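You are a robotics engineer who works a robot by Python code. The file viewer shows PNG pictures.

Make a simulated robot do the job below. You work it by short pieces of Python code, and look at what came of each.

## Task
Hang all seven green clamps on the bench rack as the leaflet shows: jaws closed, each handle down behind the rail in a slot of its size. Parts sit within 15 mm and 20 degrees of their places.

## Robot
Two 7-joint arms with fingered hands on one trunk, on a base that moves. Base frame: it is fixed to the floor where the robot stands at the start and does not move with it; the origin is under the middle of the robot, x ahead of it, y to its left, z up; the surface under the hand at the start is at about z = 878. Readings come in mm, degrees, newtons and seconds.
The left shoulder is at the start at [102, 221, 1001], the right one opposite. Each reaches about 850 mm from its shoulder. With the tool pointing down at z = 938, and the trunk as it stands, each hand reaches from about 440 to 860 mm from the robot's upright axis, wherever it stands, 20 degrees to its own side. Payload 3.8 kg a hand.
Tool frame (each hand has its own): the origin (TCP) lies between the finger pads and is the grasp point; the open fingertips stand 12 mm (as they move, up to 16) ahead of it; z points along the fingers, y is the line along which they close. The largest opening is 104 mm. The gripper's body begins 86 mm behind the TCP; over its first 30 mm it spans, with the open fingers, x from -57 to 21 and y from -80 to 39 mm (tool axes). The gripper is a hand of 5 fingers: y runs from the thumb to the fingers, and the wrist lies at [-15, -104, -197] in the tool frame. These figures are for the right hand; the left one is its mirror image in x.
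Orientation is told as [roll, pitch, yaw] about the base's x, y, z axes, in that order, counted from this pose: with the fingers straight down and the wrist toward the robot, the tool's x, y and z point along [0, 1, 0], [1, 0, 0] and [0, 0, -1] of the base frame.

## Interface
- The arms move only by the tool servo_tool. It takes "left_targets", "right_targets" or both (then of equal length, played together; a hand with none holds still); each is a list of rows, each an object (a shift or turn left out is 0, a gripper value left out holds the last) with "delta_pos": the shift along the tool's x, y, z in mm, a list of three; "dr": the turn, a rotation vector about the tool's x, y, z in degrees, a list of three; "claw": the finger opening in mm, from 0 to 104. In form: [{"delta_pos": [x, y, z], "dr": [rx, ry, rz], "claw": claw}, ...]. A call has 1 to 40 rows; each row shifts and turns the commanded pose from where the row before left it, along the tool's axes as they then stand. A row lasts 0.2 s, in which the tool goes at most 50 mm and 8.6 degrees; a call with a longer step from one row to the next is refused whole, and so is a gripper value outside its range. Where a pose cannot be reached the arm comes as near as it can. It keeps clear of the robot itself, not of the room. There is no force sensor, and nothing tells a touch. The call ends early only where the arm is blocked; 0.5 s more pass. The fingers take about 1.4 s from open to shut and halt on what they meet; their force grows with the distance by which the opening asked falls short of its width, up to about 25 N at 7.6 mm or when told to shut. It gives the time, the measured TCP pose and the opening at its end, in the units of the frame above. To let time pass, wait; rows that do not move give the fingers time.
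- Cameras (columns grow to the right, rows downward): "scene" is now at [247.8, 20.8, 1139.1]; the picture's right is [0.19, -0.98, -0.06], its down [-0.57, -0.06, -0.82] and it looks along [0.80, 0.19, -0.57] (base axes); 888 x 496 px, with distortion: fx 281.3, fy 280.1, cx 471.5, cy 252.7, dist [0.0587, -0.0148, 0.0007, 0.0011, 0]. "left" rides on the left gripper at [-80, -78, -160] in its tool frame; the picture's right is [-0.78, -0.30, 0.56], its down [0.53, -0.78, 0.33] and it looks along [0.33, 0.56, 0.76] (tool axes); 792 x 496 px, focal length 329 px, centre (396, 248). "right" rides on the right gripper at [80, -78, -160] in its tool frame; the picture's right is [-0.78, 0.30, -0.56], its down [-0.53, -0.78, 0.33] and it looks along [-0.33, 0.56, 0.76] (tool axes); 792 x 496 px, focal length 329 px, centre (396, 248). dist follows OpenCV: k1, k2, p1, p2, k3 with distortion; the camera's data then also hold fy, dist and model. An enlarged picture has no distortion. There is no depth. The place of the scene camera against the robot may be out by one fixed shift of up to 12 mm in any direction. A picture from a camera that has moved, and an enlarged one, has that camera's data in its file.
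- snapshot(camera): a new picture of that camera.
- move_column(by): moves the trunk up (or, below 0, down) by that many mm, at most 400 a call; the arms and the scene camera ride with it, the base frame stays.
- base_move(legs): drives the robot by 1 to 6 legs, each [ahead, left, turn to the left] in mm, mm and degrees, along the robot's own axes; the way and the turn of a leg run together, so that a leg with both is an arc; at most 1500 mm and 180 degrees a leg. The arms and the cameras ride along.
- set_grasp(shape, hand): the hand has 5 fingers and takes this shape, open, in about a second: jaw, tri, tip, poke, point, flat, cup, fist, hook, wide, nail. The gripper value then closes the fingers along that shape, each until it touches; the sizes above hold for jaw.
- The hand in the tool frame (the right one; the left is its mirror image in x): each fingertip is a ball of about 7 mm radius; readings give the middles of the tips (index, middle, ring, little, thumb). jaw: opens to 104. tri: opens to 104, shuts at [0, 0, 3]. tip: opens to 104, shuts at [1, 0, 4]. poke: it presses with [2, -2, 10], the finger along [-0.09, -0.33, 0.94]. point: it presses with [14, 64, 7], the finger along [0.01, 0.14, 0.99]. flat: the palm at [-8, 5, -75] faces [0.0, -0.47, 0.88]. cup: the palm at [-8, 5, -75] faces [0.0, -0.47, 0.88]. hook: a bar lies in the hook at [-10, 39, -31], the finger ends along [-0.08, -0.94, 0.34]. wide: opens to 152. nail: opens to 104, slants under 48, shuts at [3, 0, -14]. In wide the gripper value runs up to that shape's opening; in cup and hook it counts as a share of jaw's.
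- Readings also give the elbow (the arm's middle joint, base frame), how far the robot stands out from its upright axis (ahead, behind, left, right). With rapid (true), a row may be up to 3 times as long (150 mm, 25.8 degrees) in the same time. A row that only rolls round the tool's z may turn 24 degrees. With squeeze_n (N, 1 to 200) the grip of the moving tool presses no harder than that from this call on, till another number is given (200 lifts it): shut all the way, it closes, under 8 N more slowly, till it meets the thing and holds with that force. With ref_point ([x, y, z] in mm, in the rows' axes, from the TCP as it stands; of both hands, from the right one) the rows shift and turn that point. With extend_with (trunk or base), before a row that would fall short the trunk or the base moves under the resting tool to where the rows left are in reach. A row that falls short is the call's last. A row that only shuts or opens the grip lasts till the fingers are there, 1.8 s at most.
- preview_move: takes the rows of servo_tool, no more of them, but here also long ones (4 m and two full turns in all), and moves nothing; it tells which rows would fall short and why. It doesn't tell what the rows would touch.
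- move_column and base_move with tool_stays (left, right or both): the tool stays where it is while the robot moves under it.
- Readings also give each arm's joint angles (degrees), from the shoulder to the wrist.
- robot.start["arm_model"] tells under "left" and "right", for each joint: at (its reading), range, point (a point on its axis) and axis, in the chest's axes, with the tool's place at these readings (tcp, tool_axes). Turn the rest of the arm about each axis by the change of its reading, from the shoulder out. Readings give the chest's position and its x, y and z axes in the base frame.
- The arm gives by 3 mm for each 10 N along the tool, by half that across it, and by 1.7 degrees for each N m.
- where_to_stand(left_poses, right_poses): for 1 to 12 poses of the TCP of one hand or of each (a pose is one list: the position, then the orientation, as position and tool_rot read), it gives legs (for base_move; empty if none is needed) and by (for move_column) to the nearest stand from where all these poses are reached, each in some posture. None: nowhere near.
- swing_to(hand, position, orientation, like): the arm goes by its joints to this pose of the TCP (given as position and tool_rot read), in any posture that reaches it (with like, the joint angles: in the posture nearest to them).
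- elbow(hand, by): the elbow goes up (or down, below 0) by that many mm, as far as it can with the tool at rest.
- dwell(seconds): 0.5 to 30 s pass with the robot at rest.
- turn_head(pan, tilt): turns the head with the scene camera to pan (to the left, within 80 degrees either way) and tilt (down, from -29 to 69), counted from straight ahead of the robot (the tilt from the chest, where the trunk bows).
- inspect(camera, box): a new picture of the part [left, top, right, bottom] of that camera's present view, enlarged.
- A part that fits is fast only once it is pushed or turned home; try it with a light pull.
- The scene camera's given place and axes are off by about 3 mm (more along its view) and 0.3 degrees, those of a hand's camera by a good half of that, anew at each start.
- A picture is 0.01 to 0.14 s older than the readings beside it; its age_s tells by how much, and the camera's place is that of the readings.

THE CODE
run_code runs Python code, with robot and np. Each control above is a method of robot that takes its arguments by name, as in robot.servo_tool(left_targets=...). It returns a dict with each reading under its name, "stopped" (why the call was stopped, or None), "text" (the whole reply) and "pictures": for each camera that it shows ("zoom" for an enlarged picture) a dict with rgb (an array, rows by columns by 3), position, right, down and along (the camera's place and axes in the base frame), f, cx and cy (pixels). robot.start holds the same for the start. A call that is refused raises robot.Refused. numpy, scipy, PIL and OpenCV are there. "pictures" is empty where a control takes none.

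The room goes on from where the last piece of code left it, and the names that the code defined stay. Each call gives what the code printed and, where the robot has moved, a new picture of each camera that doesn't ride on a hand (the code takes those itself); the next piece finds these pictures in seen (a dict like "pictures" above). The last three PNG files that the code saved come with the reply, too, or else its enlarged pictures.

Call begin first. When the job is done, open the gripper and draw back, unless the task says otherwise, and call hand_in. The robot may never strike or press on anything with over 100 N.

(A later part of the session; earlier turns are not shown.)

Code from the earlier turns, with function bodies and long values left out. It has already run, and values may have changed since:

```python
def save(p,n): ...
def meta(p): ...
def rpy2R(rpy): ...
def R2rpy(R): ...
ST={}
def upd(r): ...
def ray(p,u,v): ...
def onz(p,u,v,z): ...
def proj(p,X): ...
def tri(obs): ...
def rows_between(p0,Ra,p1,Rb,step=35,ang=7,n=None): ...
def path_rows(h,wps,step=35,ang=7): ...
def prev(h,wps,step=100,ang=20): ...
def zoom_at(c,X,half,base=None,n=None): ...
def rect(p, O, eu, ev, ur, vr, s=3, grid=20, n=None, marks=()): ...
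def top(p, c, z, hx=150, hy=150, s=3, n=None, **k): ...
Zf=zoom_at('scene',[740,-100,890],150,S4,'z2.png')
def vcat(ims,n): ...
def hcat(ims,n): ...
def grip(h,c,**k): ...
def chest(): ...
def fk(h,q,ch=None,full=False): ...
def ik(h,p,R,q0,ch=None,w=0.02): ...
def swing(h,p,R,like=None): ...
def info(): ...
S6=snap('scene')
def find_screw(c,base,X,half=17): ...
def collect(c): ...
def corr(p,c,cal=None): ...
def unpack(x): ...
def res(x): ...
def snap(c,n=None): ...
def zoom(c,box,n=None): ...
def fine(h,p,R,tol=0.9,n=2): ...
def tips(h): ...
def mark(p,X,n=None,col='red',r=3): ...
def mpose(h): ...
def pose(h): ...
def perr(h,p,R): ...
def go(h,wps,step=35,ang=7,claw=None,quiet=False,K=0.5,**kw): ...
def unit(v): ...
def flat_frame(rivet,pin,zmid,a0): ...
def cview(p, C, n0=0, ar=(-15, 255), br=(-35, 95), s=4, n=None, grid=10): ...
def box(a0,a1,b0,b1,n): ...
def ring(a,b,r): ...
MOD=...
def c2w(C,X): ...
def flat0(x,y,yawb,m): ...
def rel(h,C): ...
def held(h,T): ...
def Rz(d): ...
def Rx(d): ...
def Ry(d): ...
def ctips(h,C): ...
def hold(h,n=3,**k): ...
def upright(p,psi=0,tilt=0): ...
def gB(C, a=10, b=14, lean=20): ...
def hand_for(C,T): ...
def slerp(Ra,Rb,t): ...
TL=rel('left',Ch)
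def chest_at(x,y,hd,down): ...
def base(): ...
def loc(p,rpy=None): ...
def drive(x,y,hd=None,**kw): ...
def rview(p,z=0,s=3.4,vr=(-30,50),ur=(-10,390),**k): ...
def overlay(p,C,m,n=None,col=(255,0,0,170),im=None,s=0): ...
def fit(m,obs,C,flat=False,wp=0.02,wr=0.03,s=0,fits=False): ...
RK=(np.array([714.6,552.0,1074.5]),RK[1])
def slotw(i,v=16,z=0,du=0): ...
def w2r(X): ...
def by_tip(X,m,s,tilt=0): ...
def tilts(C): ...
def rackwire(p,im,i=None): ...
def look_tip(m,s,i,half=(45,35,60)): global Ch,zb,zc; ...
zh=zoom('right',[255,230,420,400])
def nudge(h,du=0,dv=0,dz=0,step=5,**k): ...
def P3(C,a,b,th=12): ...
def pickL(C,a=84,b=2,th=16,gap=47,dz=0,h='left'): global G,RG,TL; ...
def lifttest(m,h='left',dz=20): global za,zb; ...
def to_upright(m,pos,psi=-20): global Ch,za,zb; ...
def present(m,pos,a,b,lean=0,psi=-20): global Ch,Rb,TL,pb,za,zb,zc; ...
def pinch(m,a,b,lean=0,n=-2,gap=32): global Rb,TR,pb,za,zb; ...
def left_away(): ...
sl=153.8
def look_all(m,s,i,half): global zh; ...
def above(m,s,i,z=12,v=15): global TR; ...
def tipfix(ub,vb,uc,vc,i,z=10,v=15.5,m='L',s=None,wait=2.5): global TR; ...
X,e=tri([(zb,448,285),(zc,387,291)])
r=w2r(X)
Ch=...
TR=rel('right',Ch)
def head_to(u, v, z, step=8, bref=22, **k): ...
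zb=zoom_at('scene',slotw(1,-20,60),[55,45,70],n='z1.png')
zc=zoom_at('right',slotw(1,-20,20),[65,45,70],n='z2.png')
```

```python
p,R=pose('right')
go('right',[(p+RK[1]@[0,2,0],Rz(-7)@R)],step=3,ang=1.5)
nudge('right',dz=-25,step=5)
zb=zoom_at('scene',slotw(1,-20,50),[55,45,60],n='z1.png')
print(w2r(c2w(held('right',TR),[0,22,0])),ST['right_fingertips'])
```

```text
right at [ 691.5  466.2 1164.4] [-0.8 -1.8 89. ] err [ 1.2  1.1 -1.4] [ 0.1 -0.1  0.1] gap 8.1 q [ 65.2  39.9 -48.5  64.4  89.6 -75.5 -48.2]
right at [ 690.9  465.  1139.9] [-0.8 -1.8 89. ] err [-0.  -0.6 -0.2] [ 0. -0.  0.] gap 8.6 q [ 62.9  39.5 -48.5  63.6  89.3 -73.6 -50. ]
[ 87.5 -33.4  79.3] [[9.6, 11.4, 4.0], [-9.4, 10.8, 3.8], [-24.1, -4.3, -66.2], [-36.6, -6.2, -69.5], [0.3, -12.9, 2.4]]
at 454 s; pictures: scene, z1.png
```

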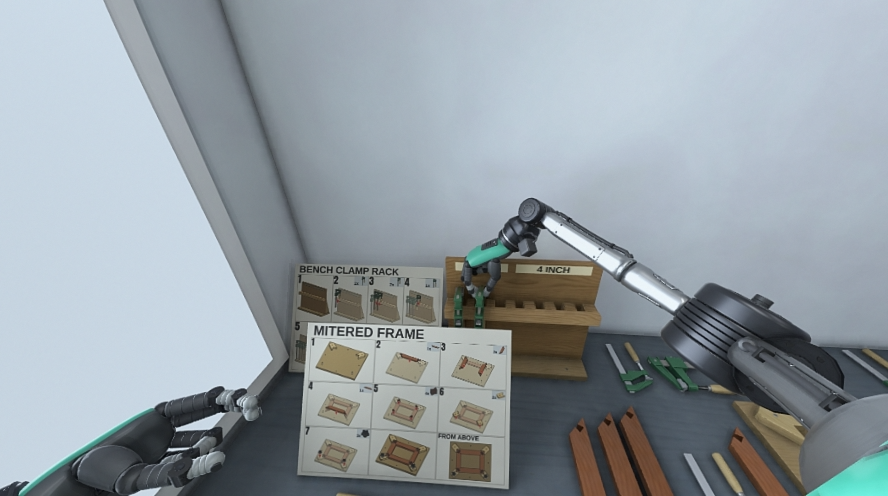

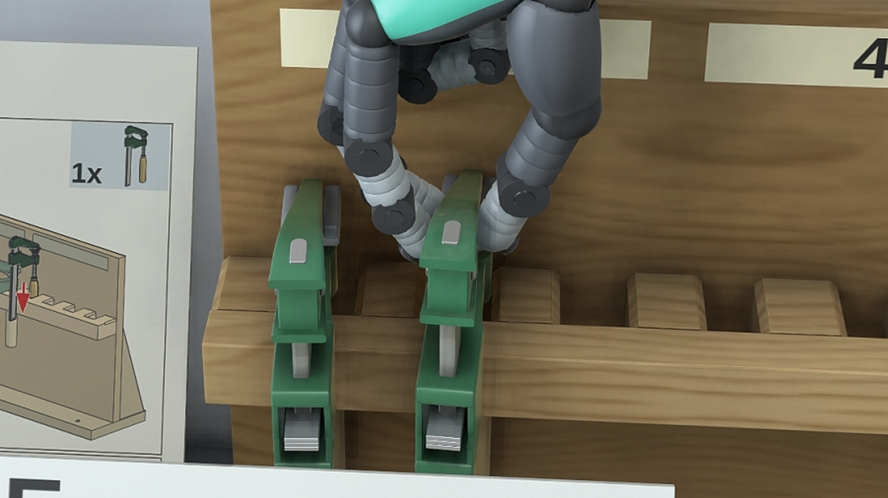

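```python
nudge('right',du=1.5,dz=-6,step=2.5)
grip('right',23);hold('right',4)
nudge('right',dz=40,step=6,quiet=True);nudge('right',dz=70,dv=-20,du=30,step=20,quiet=True)
zb=zoom_at('scene',slotw(1,-20,30),[55,60,70],n='z1.png')
go('right',[([620,280,1240],rpy2R([-25,0,85]))],step=30,ang=5)
zc=zoom_at('right',slotw(1,-15,40),[55,15,50],n='z2.png')
```

```text
right at [ 690.5  462.6 1135.1] [-0.8 -1.9 89.1] err [-0.5 -1.2  1.1] [ 0.1 -0.   0.1] gap 8.6 q [ 62.3  39.5 -48.4  63.2  89.4 -73.2 -50.7]
right gap 23.0 [[9.0, 17.5, 3.3], [-9.2, 18.1, 4.2], [-25.1, -6.6, -56.5], [-36.0, -8.5, -62.9], [-0.1, -19.6, 2.4]]
right at [ 620.3  281.  1239.3] [-24.9  -0.1  85. ] err [ 0.3  1.  -0.7] [0.1 0.1 0. ] gap 23.0 q [ 44.2  95.3 -38.9 115.6 101.5 -49.9 -46.1]
at 463 s; pictures: scene, z1.png, z2.png
```

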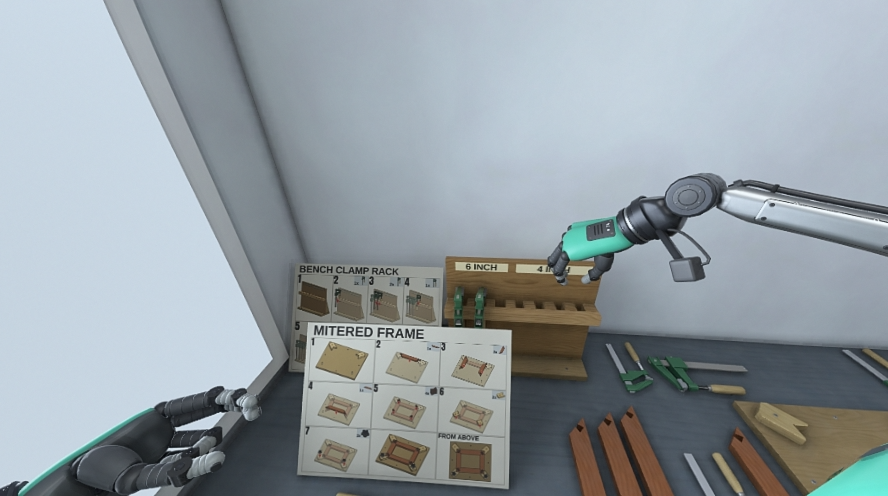

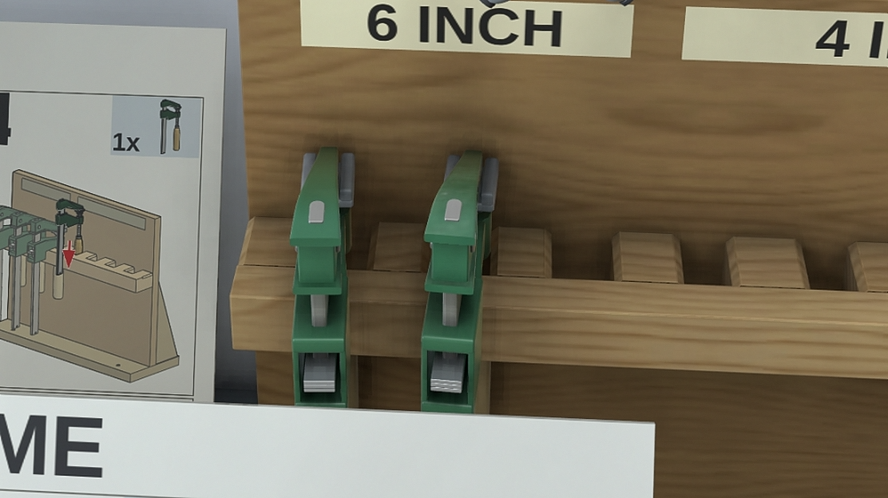

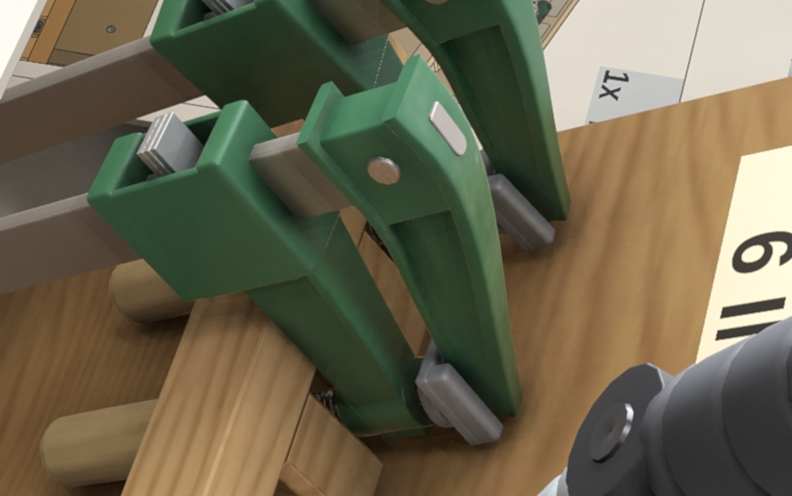

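```python
go('right',[loc([400,-230,1400],[0,0,50])],step=40,quiet=True)
drive(10,350,0)
drive(50,0,0)
go('left',[loc([380,200,1300],[-50,0,-10]),loc([380,230,1400],[-10,0,0])],step=35,quiet=True)
upd(robot.move_column(by=-215))
upd(robot.turn_head(pan=-10,tilt=22))
info()
zb=zoom_at('scene',[760,-130,870],[70,135,15],n='z1.png')
```

```text
base [12.4, 352.1, -0.2] [462.0, 361.0, 418.0, 548.0]
base [51.3, -7.1, -0.5] [461.0, 339.0, 415.0, 550.0]
robot x, y, heading [51.3, -6.9, -0.5]
trunk travel left (down, up) [-237.0, 220.0]
chest position [55.9, -7.3, 1163.1]
chest axes [[0.9917, -0.0102, -0.128], [0.0102, 0.9999, 0.0], [0.128, -0.0013, 0.9918]]
stands out [461.0, 339.0, 556.0, 544.0]
left_position [432.7, 221.3, 1185.4]
left_tool_rot [-10.0, 0.0, -0.6]
left_joint angles [73.4, 62.2, -15.3, 128.9, 85.7, -111.3, 55.5]
left_elbow [243.6, 468.8, 1126.8]
right_position [444.3, -237.6, 1186.1]
right_tool_rot [0.0, 0.0, 49.2]
right_joint angles [74.5, 58.1, -18.5, 115.4, 99.6, -104.7, 3.9]
right_elbow [246.1, -472.0, 1121.8]
at 479 s; pictures: scene, z1.png
```

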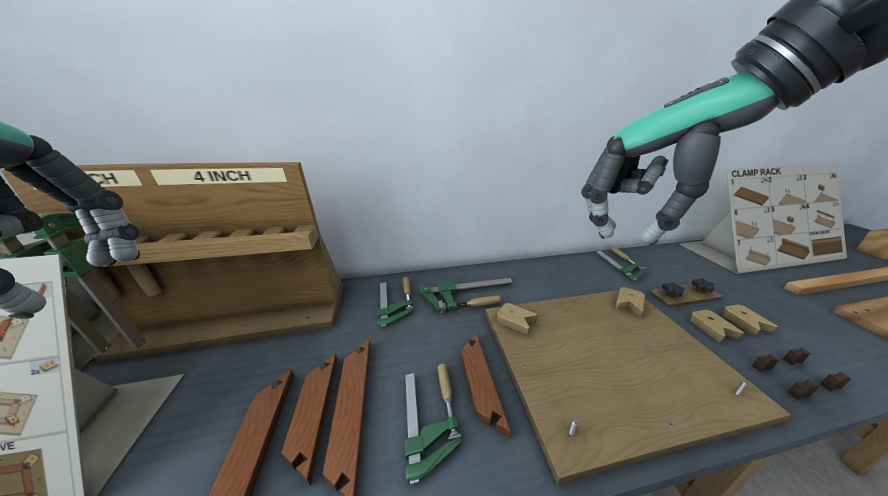

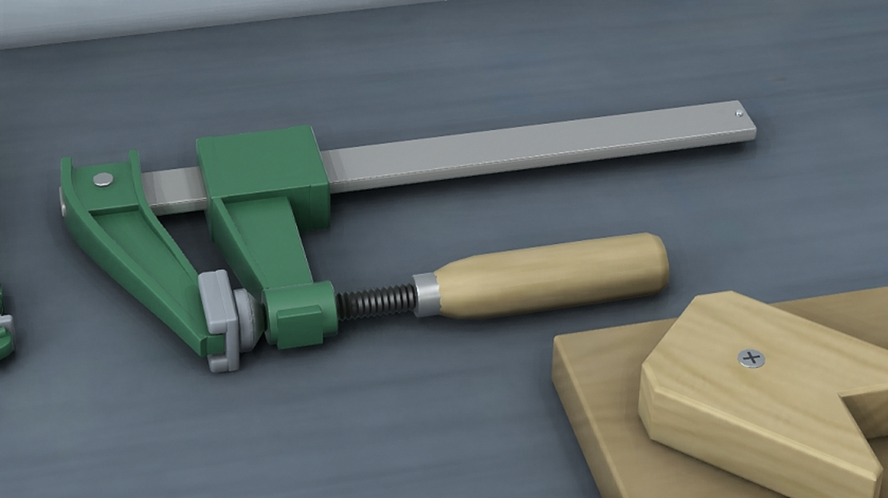

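```python
C=fit('L',[(zb,'rivet',103,179),(zb,'pin',739,114),(zb,'bil',327,183),(zb,'bol',311,126),(zb,'bou',197,139),(zb,'pad',216,297),(Zf,'rivet',253,198),(Zf,'pin',612,88)],flat0(790,-10,183,'L'),flat=True)
print(C[0])
def V2(C,a,b,th):
    y=np.array([np.sin(np.radians(th)),-np.cos(np.radians(th)),0]);z=np.array([0,0,1.]);return c2w(C,[a,b,-3.5]),C[1]@np.stack([np.cross(y,z),y,z],1)
G,RG=V2(C,85.5,3,7);print(G,R2rpy(RG))
PD=np.array([500,-395,G[2]+18.2]);RD=Rz(112)@RG
prev('right',[(G+[-40,0,150],RG),(G,RG),(G+[0,0,90],RG),([620,-260,G[2]+100],Rz(60)@RG),(PD+[0,0,80],RD),(PD,RD)])
go('right',[(G+[-30,0,130],RG)],claw=47)
za=zoom_at('right',c2w(C,[70,30,0]),[70,90,10]);overlay(za,C,'L','z1.png');
```

```text
fit resid [0.2 0.6 0.5 0.1 0.1 0.1 0.2 0.5] change [ 3.1 -4.4 -0.1  0.   0.   0.   0. ]
[793.1 -14.4 870.2]
[ 794.5 -100.   873.7] [ 0.   0.  -4.1]
every row is in reach
right fingertips at the last pose, as now bent (base frame): [[485.0, -381.0, 887.0], [502.0, -375.0, 887.0], [525.0, -395.0, 947.0], [536.0, -392.0, 953.0], [506.0, -415.0, 888.0]]
right at [ 765.6 -101.  1002.8] [-0.1  0.3 -4.1] err [ 1.1 -1.  -0.9] [-0.1  0.3 -0. ] gap 44.6 q [ 86.5  10.6 -56.7  52.3  39.3 -77.3  36.8]
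at 482 s; pictures: scene, z1.png
```

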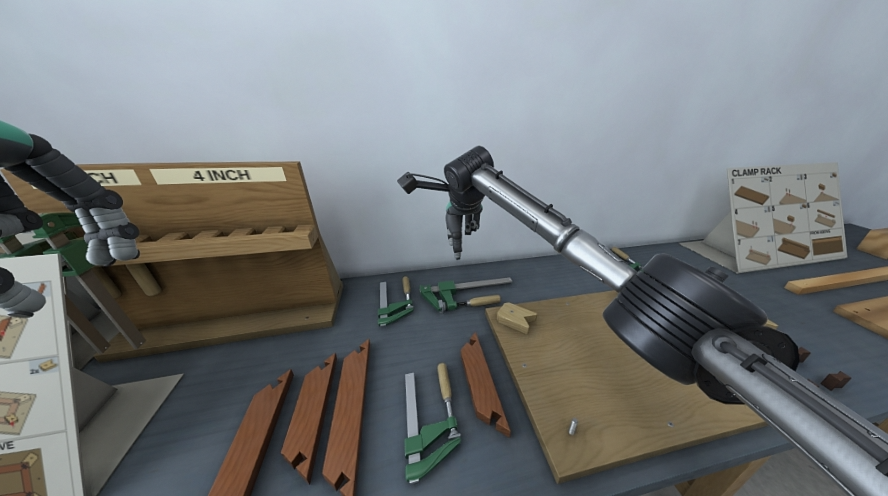

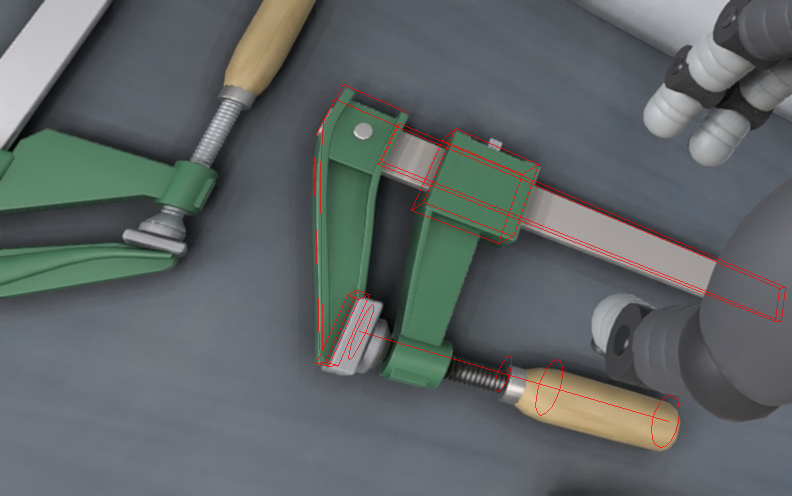

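```python
def pickG(h,C,gap=47):
    global TL
    go(h,[(G+[0,0,50],RG)],step=20,claw=gap,quiet=True);go(h,[(G+[0,0,22],RG)],step=10,quiet=True);fine(h,G+[0,0,22],RG)
    go(h,[(G,RG)],step=7,quiet=True)
    if np.linalg.norm(perr(h,G,RG)[0])>1.6: go(h,[(G,RG)],step=7,quiet=True)
    print('at bottom',perr(h,G,RG)[0],ctips(h,C)[[0,1,4]])
    grip(h,0);hold(h,5);print(ST[h+'_finger_gap'],ctips(h,C)[[0,1,4]])
    TL=rel(h,C)
G=G+[-0.8,-0.5,0]
pickG('right',C);lifttest('L','right')
```

```text
right fine [794.4 -99.2 895.1] [ 0.  -0.1 -4.1] err [ 0.7  1.3 -0.6] [-0.  -0.1 -0. ] q [ 81.4   3.1 -57.7  34.   35.7 -61.   33.4]
at bottom [-0.5 -0.2  0.6] [[ 81.1 -27.4   0.8]
 [ 98.4 -25.    0.1]
 [ 82.4  34.2  -1.1]]
right gap 28.5 [[9.0, 23.7, 4.3], [-9.2, 18.8, 4.4], [-25.2, -7.5, -57.8], [-36.5, -8.4, -64.6], [-1.2, -20.0, 3.2]]
25.2 [[ 80.1 -20.6   0.5]
 [ 96.5 -14.4  -0.2]
 [ 84.8  24.1  -0.6]]
right at [794.9 -99.8 892.5] [ 0.2  0.1 -4.1] err [ 1.2  0.7 -1.2] [ 0.2  0.1 -0. ] gap 25.1 q [ 81.9   2.3 -59.1  31.5  37.6 -59.4  32.9]
[[9.0, 23.7, 4.3], [-7.8, 18.6, 2.8], [-24.7, -3.5, -66.2], [-37.6, -6.3, -69.7], [-0.2, -20.0, 3.6]]
at 493 s; pictures: scene, z1.png, z2.png
```

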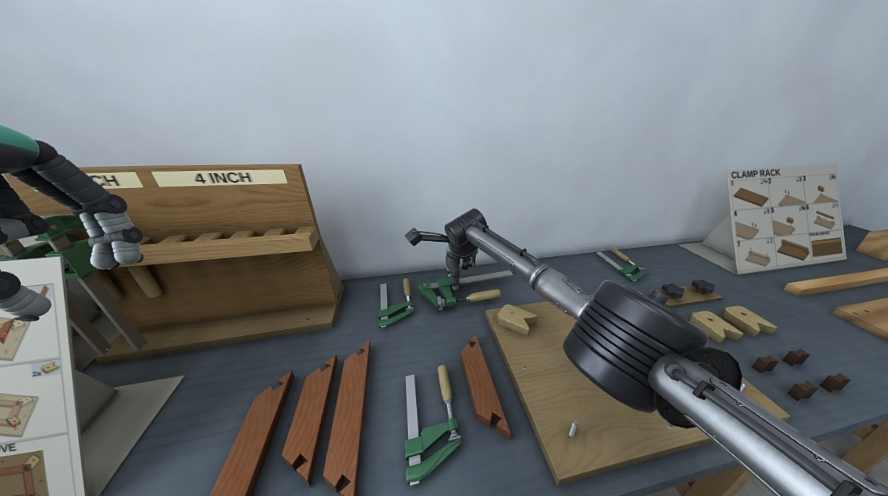

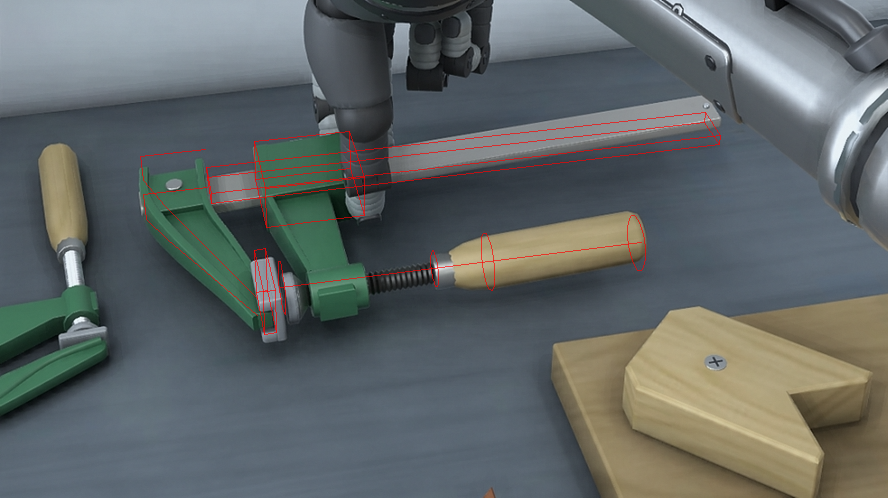

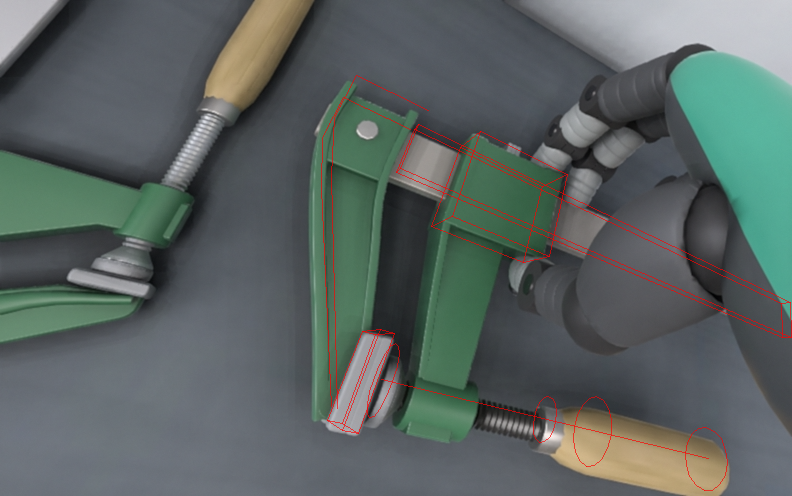

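```python
go('right',[(G+[0,0,0.5],RG)],step=5,quiet=True)
grip('right',44);hold('right',2)
G=G-2.0*C[1][:,0];RG=Rz(-3)@RG
go('right',[(G,RG)],step=2,ang=1.5,quiet=True)
print(ctips('right',C)[[0,1,4]])
grip('right',0);hold('right',5);print(ST['right_finger_gap'],ctips('right',C)[[0,1,4]])
TL=rel('right',C)
lifttest('L','right')
```

```text
right gap 44.3 [[9.5, 28.7, 3.2], [-9.0, 28.4, 4.5], [-24.7, -6.6, -56.7], [-36.2, -7.6, -63.8], [-0.3, -30.9, 3.3]]
[[ 80.4 -25.9  -0.5]
 [ 98.6 -22.4   0.9]
 [ 80.3  33.5  -0.6]]
right gap 29.7 [[9.5, 23.4, 4.1], [-9.4, 19.1, 4.2], [-24.7, -7.1, -54.9], [-36.4, -8.0, -61.6], [0.0, -23.1, 3.0]]
21.1 [[ 80.  -18.2   0.3]
 [ 97.   -9.3  -0.1]
 [ 84.3  18.7  -2.9]]
right at [793.3 -99.  892.7] [ 0.1 -0.2 -7.2] err [-0.2 -0.5 -1. ] [ 0.1 -0.2 -0.1] gap 0.0 q [ 81.8   1.7 -59.3  31.5  35.  -60.4  37.2]
[[9.1, 8.7, 3.9], [-9.3, 5.6, 5.1], [-25.6, -7.3, -55.7], [-36.7, -8.9, -62.6], [-0.5, -4.5, 3.4]]
at 502 s; pictures: scene, z1.png, z2.png
```

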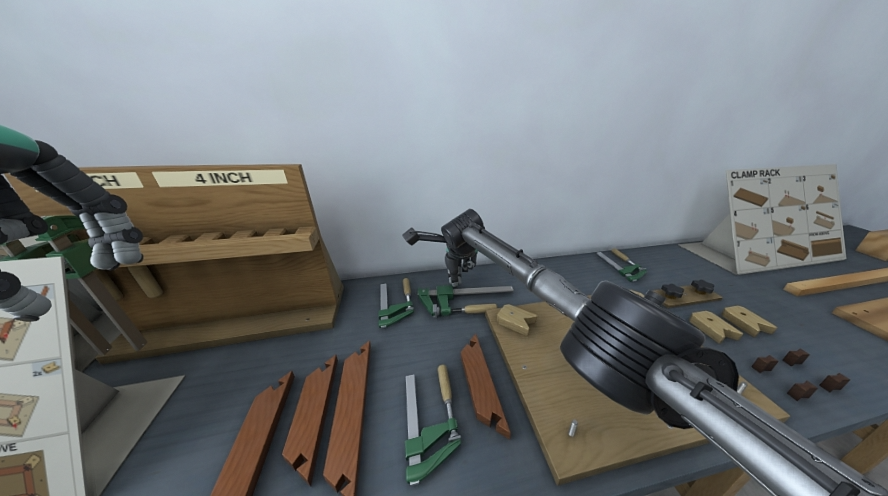

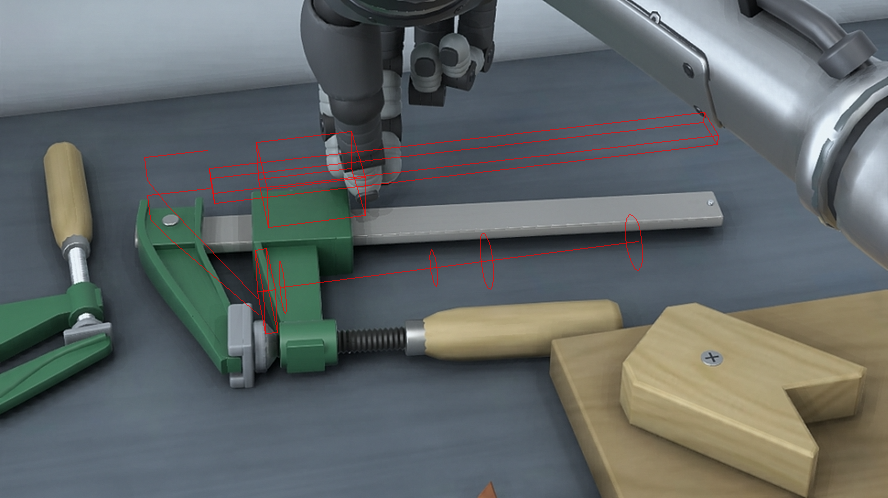

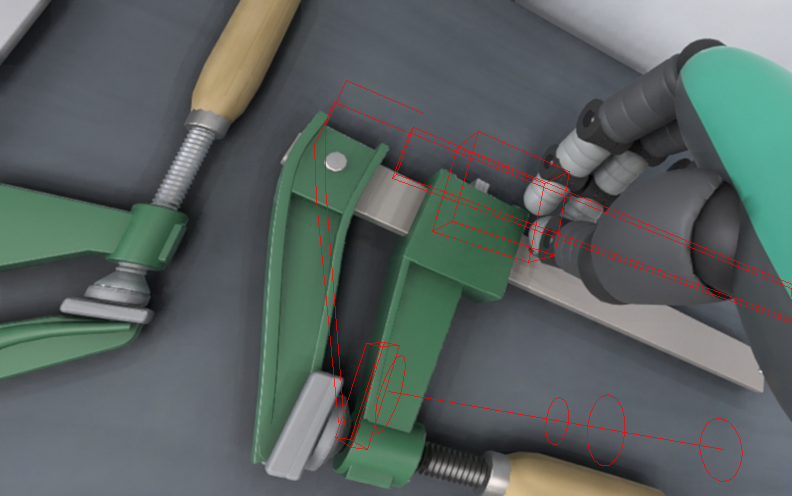

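```python
go('right',[(G+[-20,0,110],RG)],step=20,quiet=True);grip('right',76)
zb=zoom_at('scene',[750,-130,870],[70,135,15],n='z1.png')
def P3r(C,bt=29.5,th=8,at=73,w=60):
    y=np.array([-np.cos(np.radians(th)),np.sin(np.radians(th)),0]);z=np.array([0,0,1.])
    return c2w(C,np.array([at,bt,-3.5])+y*w/2),C[1]@np.stack([np.cross(y,z),y,z],1)
Cg=(C[0]+[-8,2,0],Rz(-8)@C[1]);g,Rg=P3r(Cg);print(g,R2rpy(Rg))
for bx,by,hd in [(50,-7,20),(60,-20,28),(60,50,25)]:
    ch=chest_at(bx,by,hd,-237);q0,e=ik('right',g,Rg,[80,20,-50,40,80,-70,-50],ch);print(bx,by,hd,q0,round(e,1))
    for tot in (-165,85):
        q=q0
        for t in np.linspace(0,1,6)[1:]:
            q,e=ik('right',g+(np.array([500,-380,892])-g)*t+[0,0,80*(t<1)],Rz(tot*t)@Rg,q,ch)
        print('   ',tot,q,round(e,1),fk('right',q,ch,True)[2][3])
```

```text
right gap 77.5 [[8.6, 45.8, 3.6], [-9.6, 44.7, 3.5], [-25.0, -6.4, -56.3], [-35.4, -8.0, -62.4], [-0.7, -45.9, 3.6]]
[747.7 -52.6 873.7] [ 0.   0.  92.9]
50 -7 20 [ 73.3  32.  -45.3  40.6  88.9 -82.6 -75. ] 0.0
    -165 [ 48.  112.1 -62.8 133.3  56.5 -84.5 127.1] 0.0 [ 227.2 -476.2 1233. ]
    85 [  85.3   91.1  -89.2   93.5  105.1 -112.  -154. ] 0.7 [ 295.8 -464.1 1154.7]
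60 -20 28 [ 62.2  48.7 -41.5  59.9  94.  -79.3 -66.6] 0.0
    -165 [ 54.7 125.3 -75.6 139.7  56.1 -79.3 130.4] 0.0 [ 239.  -463.8 1263.7]
    85 [  44.3  108.5  -61.3  101.3  115.8  -99.1 -157.5] 0.0 [ 316.9 -456.7 1222.4]
60 50 25 [ 62.6  50.  -40.4  55.9  95.6 -83.1 -73.6] 0.0
    -165 [ 56.  127.9 -78.9 132.3  55.3 -71.1 120.5] 0.0 [ 202.3 -401.6 1267.4]
    85 [  33.4  108.2  -54.4   91.4  115.   -99.7 -169. ] 0.0 [ 307.4 -393.  1228.2]
at 506 s; pictures: scene, z1.png
```

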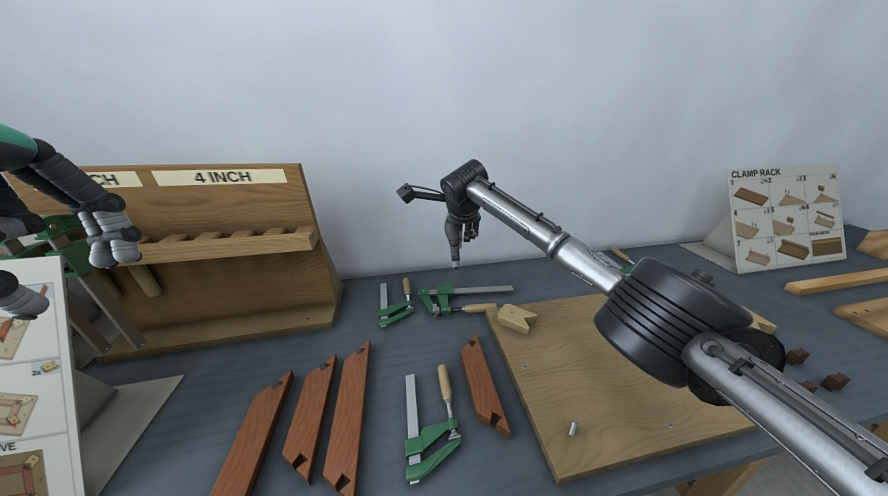

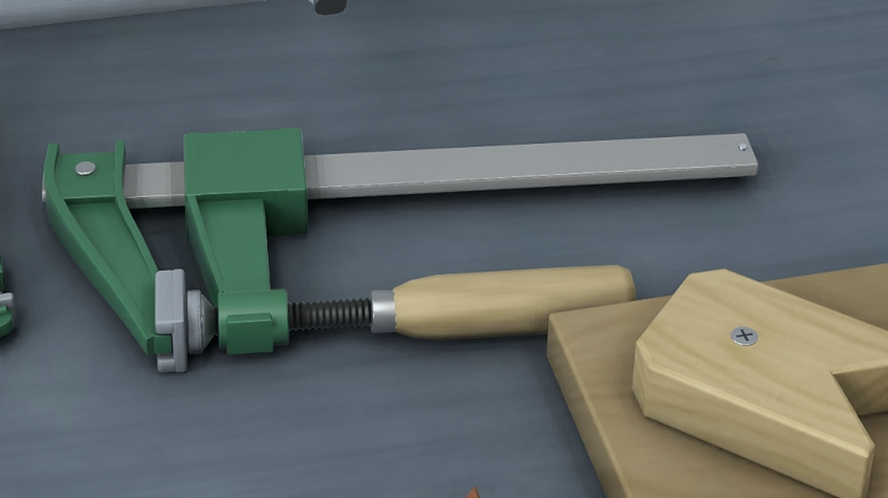

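```python
C=fit('L',[(zb,'rivet',85,168),(zb,'pin',742,147),(zb,'bil',305,189),(zb,'bol',302,128),(zb,'bou',184,134),(zb,'pad',170,298)],C,flat=True)
print('pins',onz(S6,244,332,878.3),onz(S6,443,323,878.3))
go('right',[([560,-160,1060],rpy2R([0,0,50]))],step=35,quiet=True)
go('left',[loc([330,200,1230],[-10,0,0])],quiet=True)
drive(*base()[0][:2],20)
G,RG=P3r(C,30,8,73,64);print(G,R2rpy(RG))
PD=np.array([545,-405,G[2]+18.2]);RD=Rz(-165)@RG
PATH=[(G+[0,0,85],RG),([660,-200,G[2]+100],Rz(-60)@RG),([600,-330,G[2]+100],Rz(-120)@RG),(PD+[0,0,60],RD)]
prev('right',[(G+[-30,0,130],RG),(G,RG)]+PATH+[(PD,RD)])
go('right',[(G+[-20,0,110],RG)],claw=76)
upd(robot.turn_head(pan=-28,tilt=22))
za=zoom_at('right',c2w(C,[40,30,0]),[70,70,10]);overlay(za,C,'L','z1.png')
zb=zoom_at('scene',c2w(C,[100,30,0]),[70,135,15]);overlay(zb,C,'L','z2.png');
```

```text
fit resid [0.1 0.4 0.4 0.5 0.4 0.5] change [-3.3  5.9 -7.   0.   0.   0.   0. ]
pins [ 408.8 -221.7  878.3] [ 427.  -518.5  878.3]
base [44.2, -7.0, 19.5] [575.0, 352.0, 550.0, 504.0]
[752.4 -47.2 873.7] [ 0.   0.  93.9]
every row is in reach
right fingertips at the last pose, as now bent (base frame): [[568.0, -444.0, 889.0], [551.0, -450.0, 889.0], [519.0, -406.0, 948.0], [508.0, -407.0, 955.0], [530.0, -361.0, 890.0]]
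right at [732.  -45.4 982.9] [-0.3 -0.1 93.8] err [-0.4  1.8 -0.8] [ 0.1 -0.3 -0.1] gap 77.7 q [ 80.   33.2 -42.2  48.4  87.2 -92.  -65.2]
at 514 s; pictures: scene, z1.png, z2.png
```

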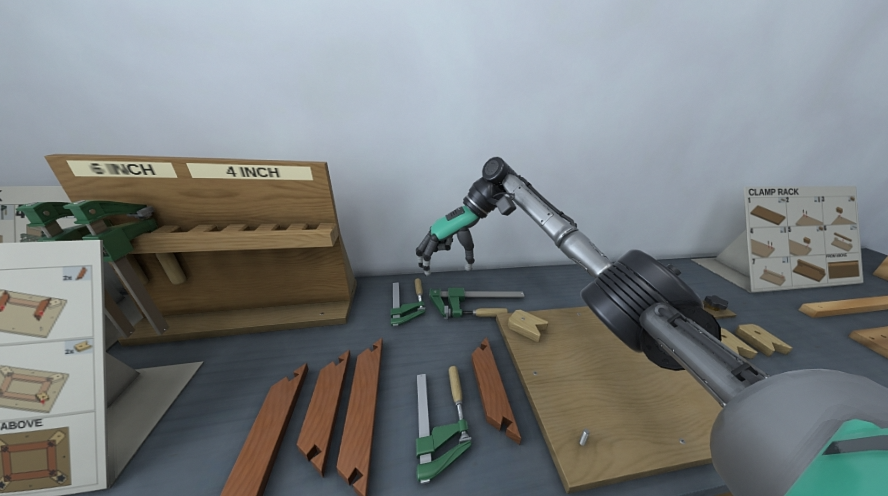

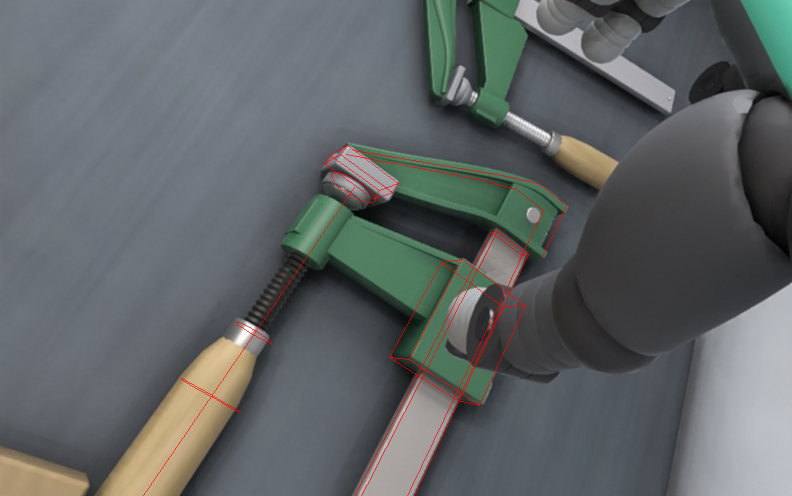

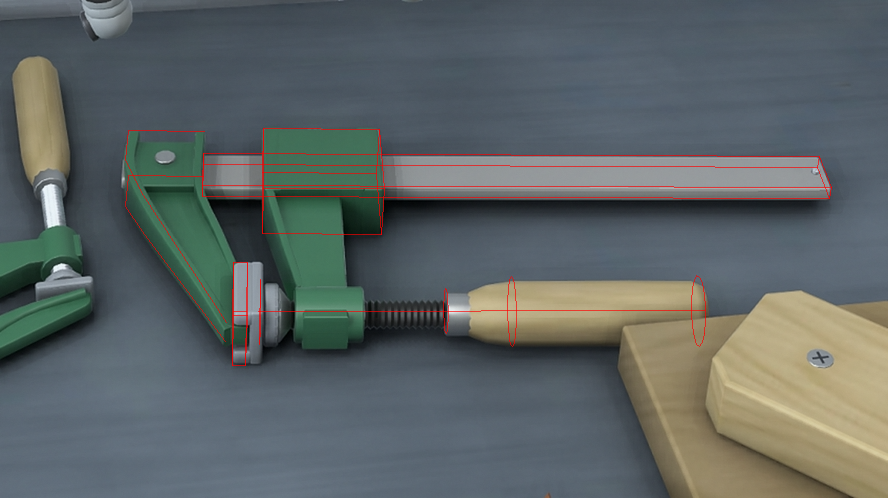

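```python
G,RG=P3r(C,31,8,73,62)
pickG('right',C,gap=74);lifttest('L','right')
```

```text
right fine [750.6 -47.9 896.4] [ 0.  -0.1 93.8] err [-0.9  0.2  0.7] [ 0.1  0.  -0.1] q [ 78.2  26.5 -42.5  31.3  84.7 -85.8 -78.5]
at bottom [0.9 1.1 0.1] [[-0.3 50.1  0.8]
 [-3.3 32.3  0.7]
 [86.  28.3 -0.5]]
right gap 62.2 [[9.6, 35.3, 3.2], [-8.7, 41.4, 3.8], [-25.0, -6.8, -54.8], [-36.2, -9.0, -61.0], [0.0, -36.9, 3.3]]
50.3 [[ 8.6 47.4  0.7]
 [ 1.4 31.3  1.1]
 [75.6 30.4 -0.7]]
right at [752.4 -50.2 893.5] [ 0.3 -0.1 94.1] err [ 0.9 -2.1 -0.2] [0.1 0.3 0.2] gap 49.7 q [ 79.1  25.5 -42.   28.6  83.9 -86.1 -80.1]
[[9.4, 33.1, 4.2], [-9.3, 39.4, 4.6], [-24.0, -4.3, -65.4], [-36.9, -5.7, -69.7], [0.6, -33.2, 3.1]]
at 524 s; pictures: scene, z1.png, z2.png
```

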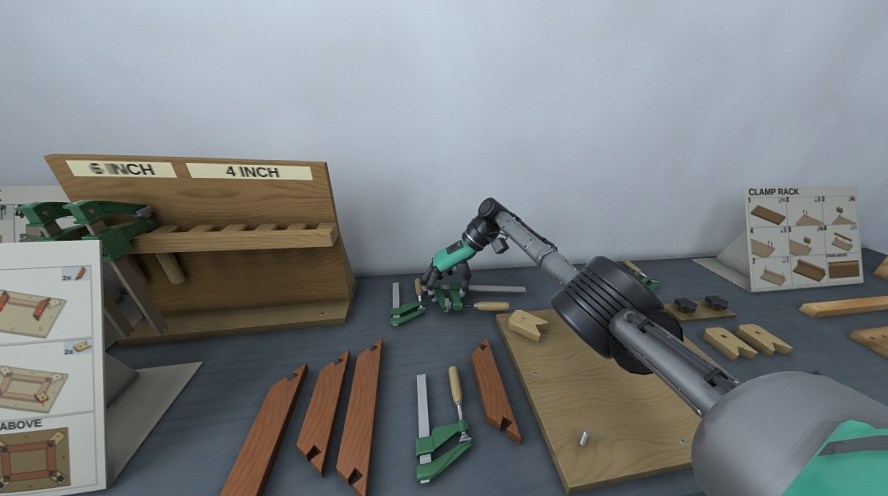

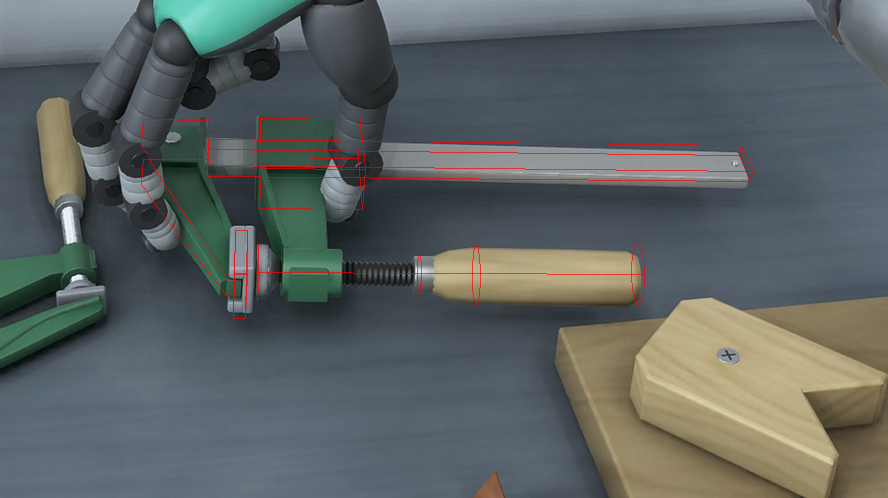

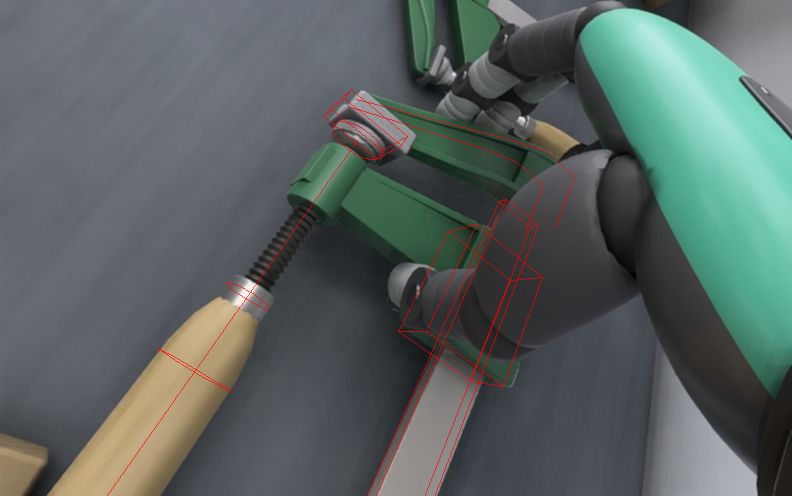

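```python
PD=np.array([545,-405,G[2]+18.2]);RD=Rz(-165)@RG
PATH=[(G+[0,0,85],RG),([660,-200,G[2]+100],Rz(-60)@RG),([600,-330,G[2]+100],Rz(-120)@RG),(PD+[0,0,60],RD)]
r=go('right',PATH,step=25,ang=7)
if r['ok']: go('right',[(PD+[0,0,12],RD)],step=12)
Ch=held('right',TL)
za=zoom_at('right',c2w(Ch,[80,30,0]),[70,100,10]);overlay(za,Ch,'L','z1.png')
zb=zoom_at('scene',c2w(Ch,[100,30,0]),[80,145,15]);overlay(zb,Ch,'L','z2.png');
```

```text
right at [ 545.6 -405.7  952.9] [  0.   -0.5 -71.3] err [ 0.6 -0.7  1. ] [-0.5 -0.2 -0.2] gap 49.0 q [ 39.2 112.5 -45.  123.   65.1 -85.2 115.3]
right at [ 546.1 -403.3  903.7] [ -0.1   0.3 -71.1] err [ 1.1  1.7 -0.2] [0.3 0.2 0. ] gap 49.0 q [ 35.9 108.3 -48.8 121.6  59.9 -81.7 119.5]
at 532 s; pictures: scene, z1.png, z2.png
```

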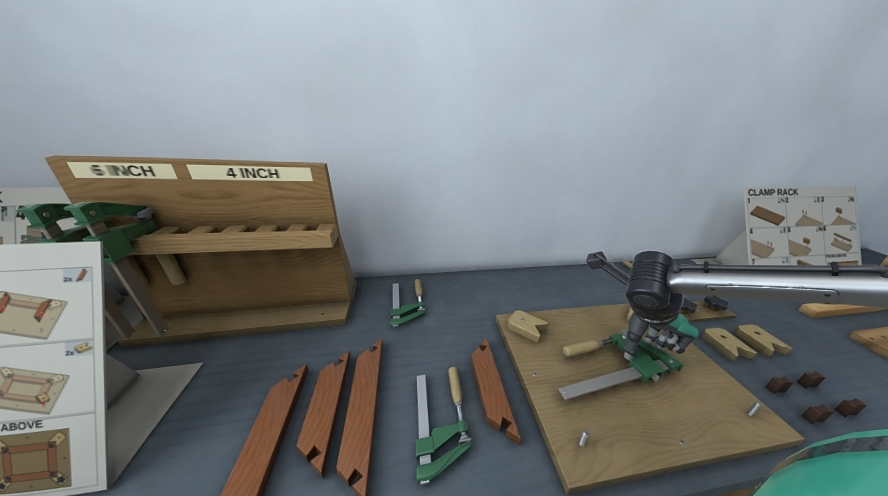

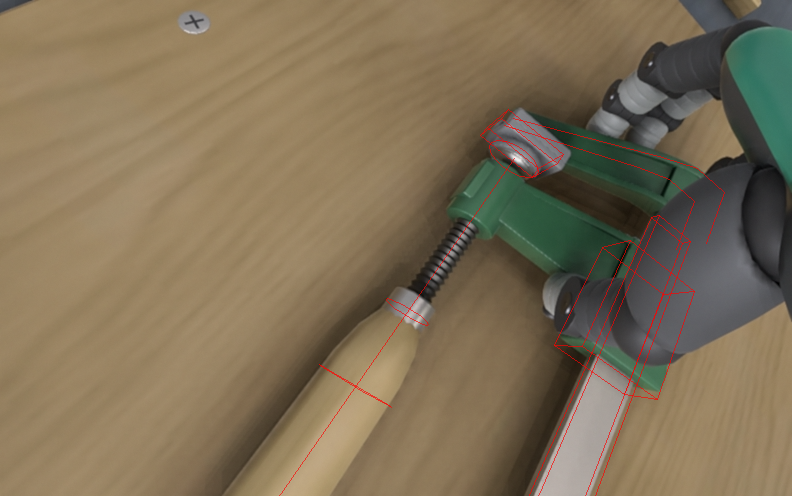

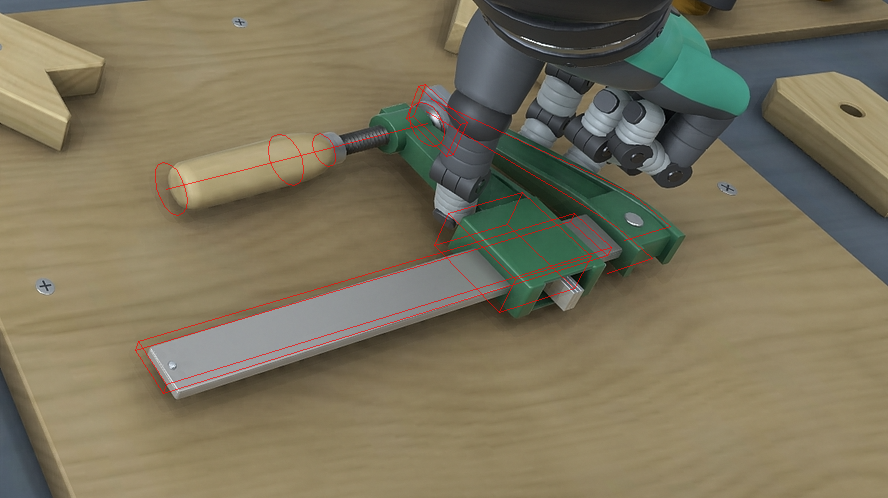

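```python
go('right',[(PD+[0,0,0.3],RD)],step=4)
C=held('right',TL);C=flat0(C[0][0],C[0][1],np.degrees(np.arctan2(C[1][1,1],C[1][0,1])),'L');C=(C[0]+[0,0,18.0],C[1])
grip('right',72);hold('right',3)
go('right',[(PD+[0,0,30],RD)],step=10,quiet=True)
go('right',[(PD+[0,0,130],RD),([520,-260,1120],rpy2R([0,0,10])),loc([400,-230,1190],[0,0,50])],step=35,quiet=True)
upd(robot.move_column(by=205))
drive(*base()[0][:2],0)
drive(0,-500,0)
upd(robot.turn_head(pan=10,tilt=45))
G,RG=c2w(C,[84,2,-3.5]),C[1]@Rz(-16)
go('left',[(G+[-10,20,130],RG)],claw=47)
zb=zoom_at('scene',c2w(C,[120,30,0]),[70,135,10],n='z1.png')
za=zoom_at('left',c2w(C,[70,30,0]),[70,90,10],n='z2.png')
```

```text
right at [ 544.9 -404.8  893.2] [  0.    0.1 -71.2] err [-0.1  0.2  1. ] [ 0.1  0.  -0.1] gap 49.1 q [ 35.1 107.8 -49.9 121.5  58.4 -80.7 121. ]
right gap 73.8 [[9.3, 43.0, 3.8], [-8.9, 44.5, 3.2], [-25.1, -8.6, -56.7], [-37.1, -6.6, -63.1], [0.3, -44.0, 3.3]]
base [45.8, -9.5, -0.1] [458.0, 342.0, 541.0, 533.0]
base [0.5, -518.8, -0.2] [458.0, 342.0, 542.0, 531.0]
left at [ 496.8 -347.6 1022.9] [-0.1  0.  26.6] err [1.8 1.1 1.2] [-0.1 -0.   0.1] gap 46.4 q [ 52.3  44.  -70.6 106.4  25.5 -86.4  86.2]
at 556 s; pictures: scene, z1.png, z2.png
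```

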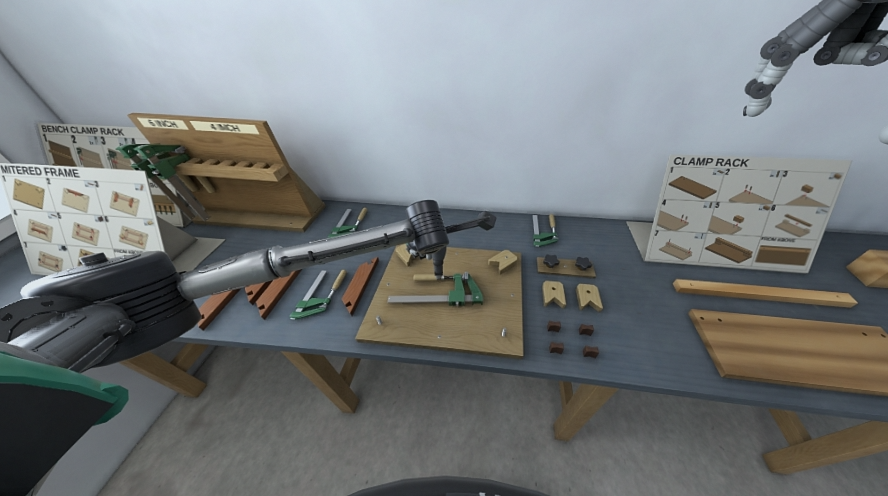

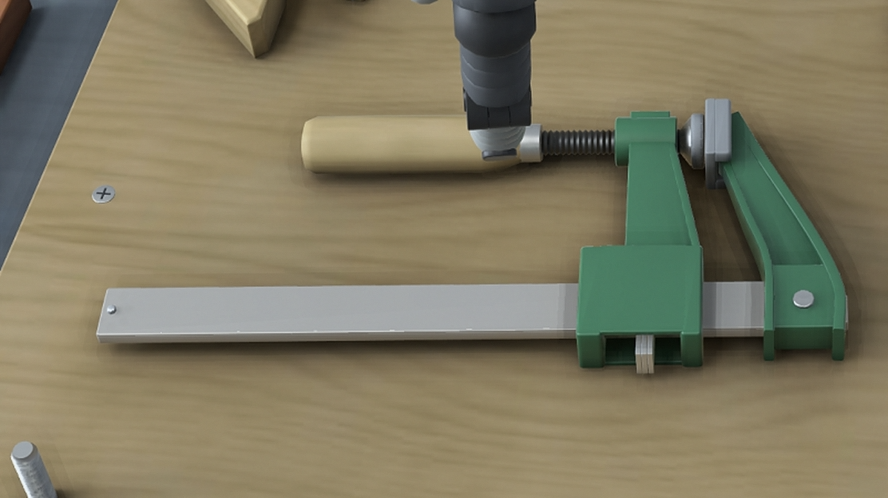

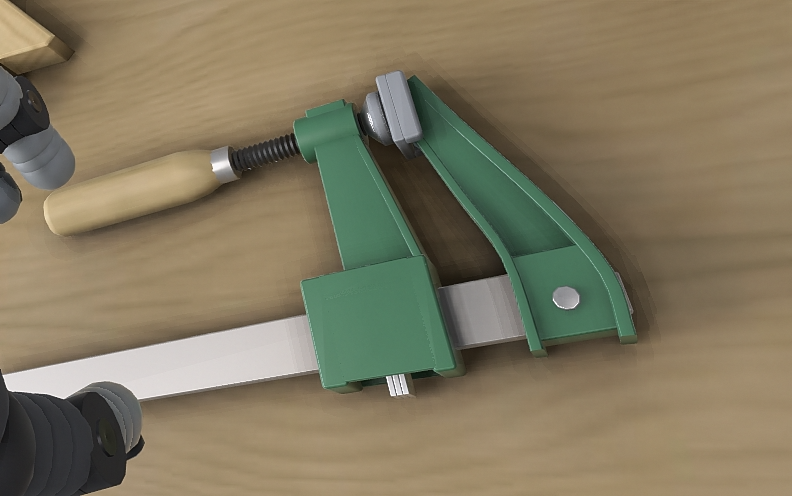

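```python
C=fit('L',[(zb,'rivet',803,298),(zb,'pin',111,309),(zb,'bil',582,247),(zb,'bol',578,334),(zb,'biu',701,247),(zb,'pad',718,127),(za,'rivet',566,297),(za,'bil',301,281),(za,'bol',324,387)],C,flat=True)
G,RG=c2w(C,[84,2,-3.5]),C[1]@Rz(-16)
pickG('left',C);lifttest('L')
```

```text
fit resid [0.3 0.2 0.3 1.1 0.6 0.7 1.  1.  0.2] change [-1.2 -4.9 -0.3  0.   0.   0.   0. ]
left fine [ 504.4 -371.4  915.8] [-0.1 -0.1 26. ] err [0.1 2.1 2.1] [-0.  -0.1 -0.2] q [ 45.8  34.3 -75.9  90.1  15.9 -75.3  90.5]
at bottom [-1.1  1.  -0.4] [[ 85.3  33.8   0.5]
 [101.1  28.4   0.5]
 [ 76.  -28.9  -0.5]]
left gap 30.8 [[-8.4, 23.3, 3.9], [9.1, 16.7, 4.0], [23.6, -6.9, -56.6], [35.7, -8.2, -62.3], [0.5, -24.0, 1.8]]
26.0 [[ 82.9  25.    0.8]
 [ 98.1  15.1   0.1]
 [ 78.7 -20.2  -1.5]]
left at [ 502.8 -373.7  911.3] [ 0.4  0.2 26.3] err [-1.5 -0.2 -0.4] [0.3 0.4 0.1] gap 25.9 q [ 46.5  33.8 -76.8  89.1  16.6 -75.3  90.7]
[[-8.2, 22.8, 3.8], [9.7, 15.5, 2.6], [25.3, -4.8, -65.3], [37.4, -6.0, -69.4], [-1.0, -20.9, 2.2]]
at 567 s; pictures: scene, z1.png, z2.png
```

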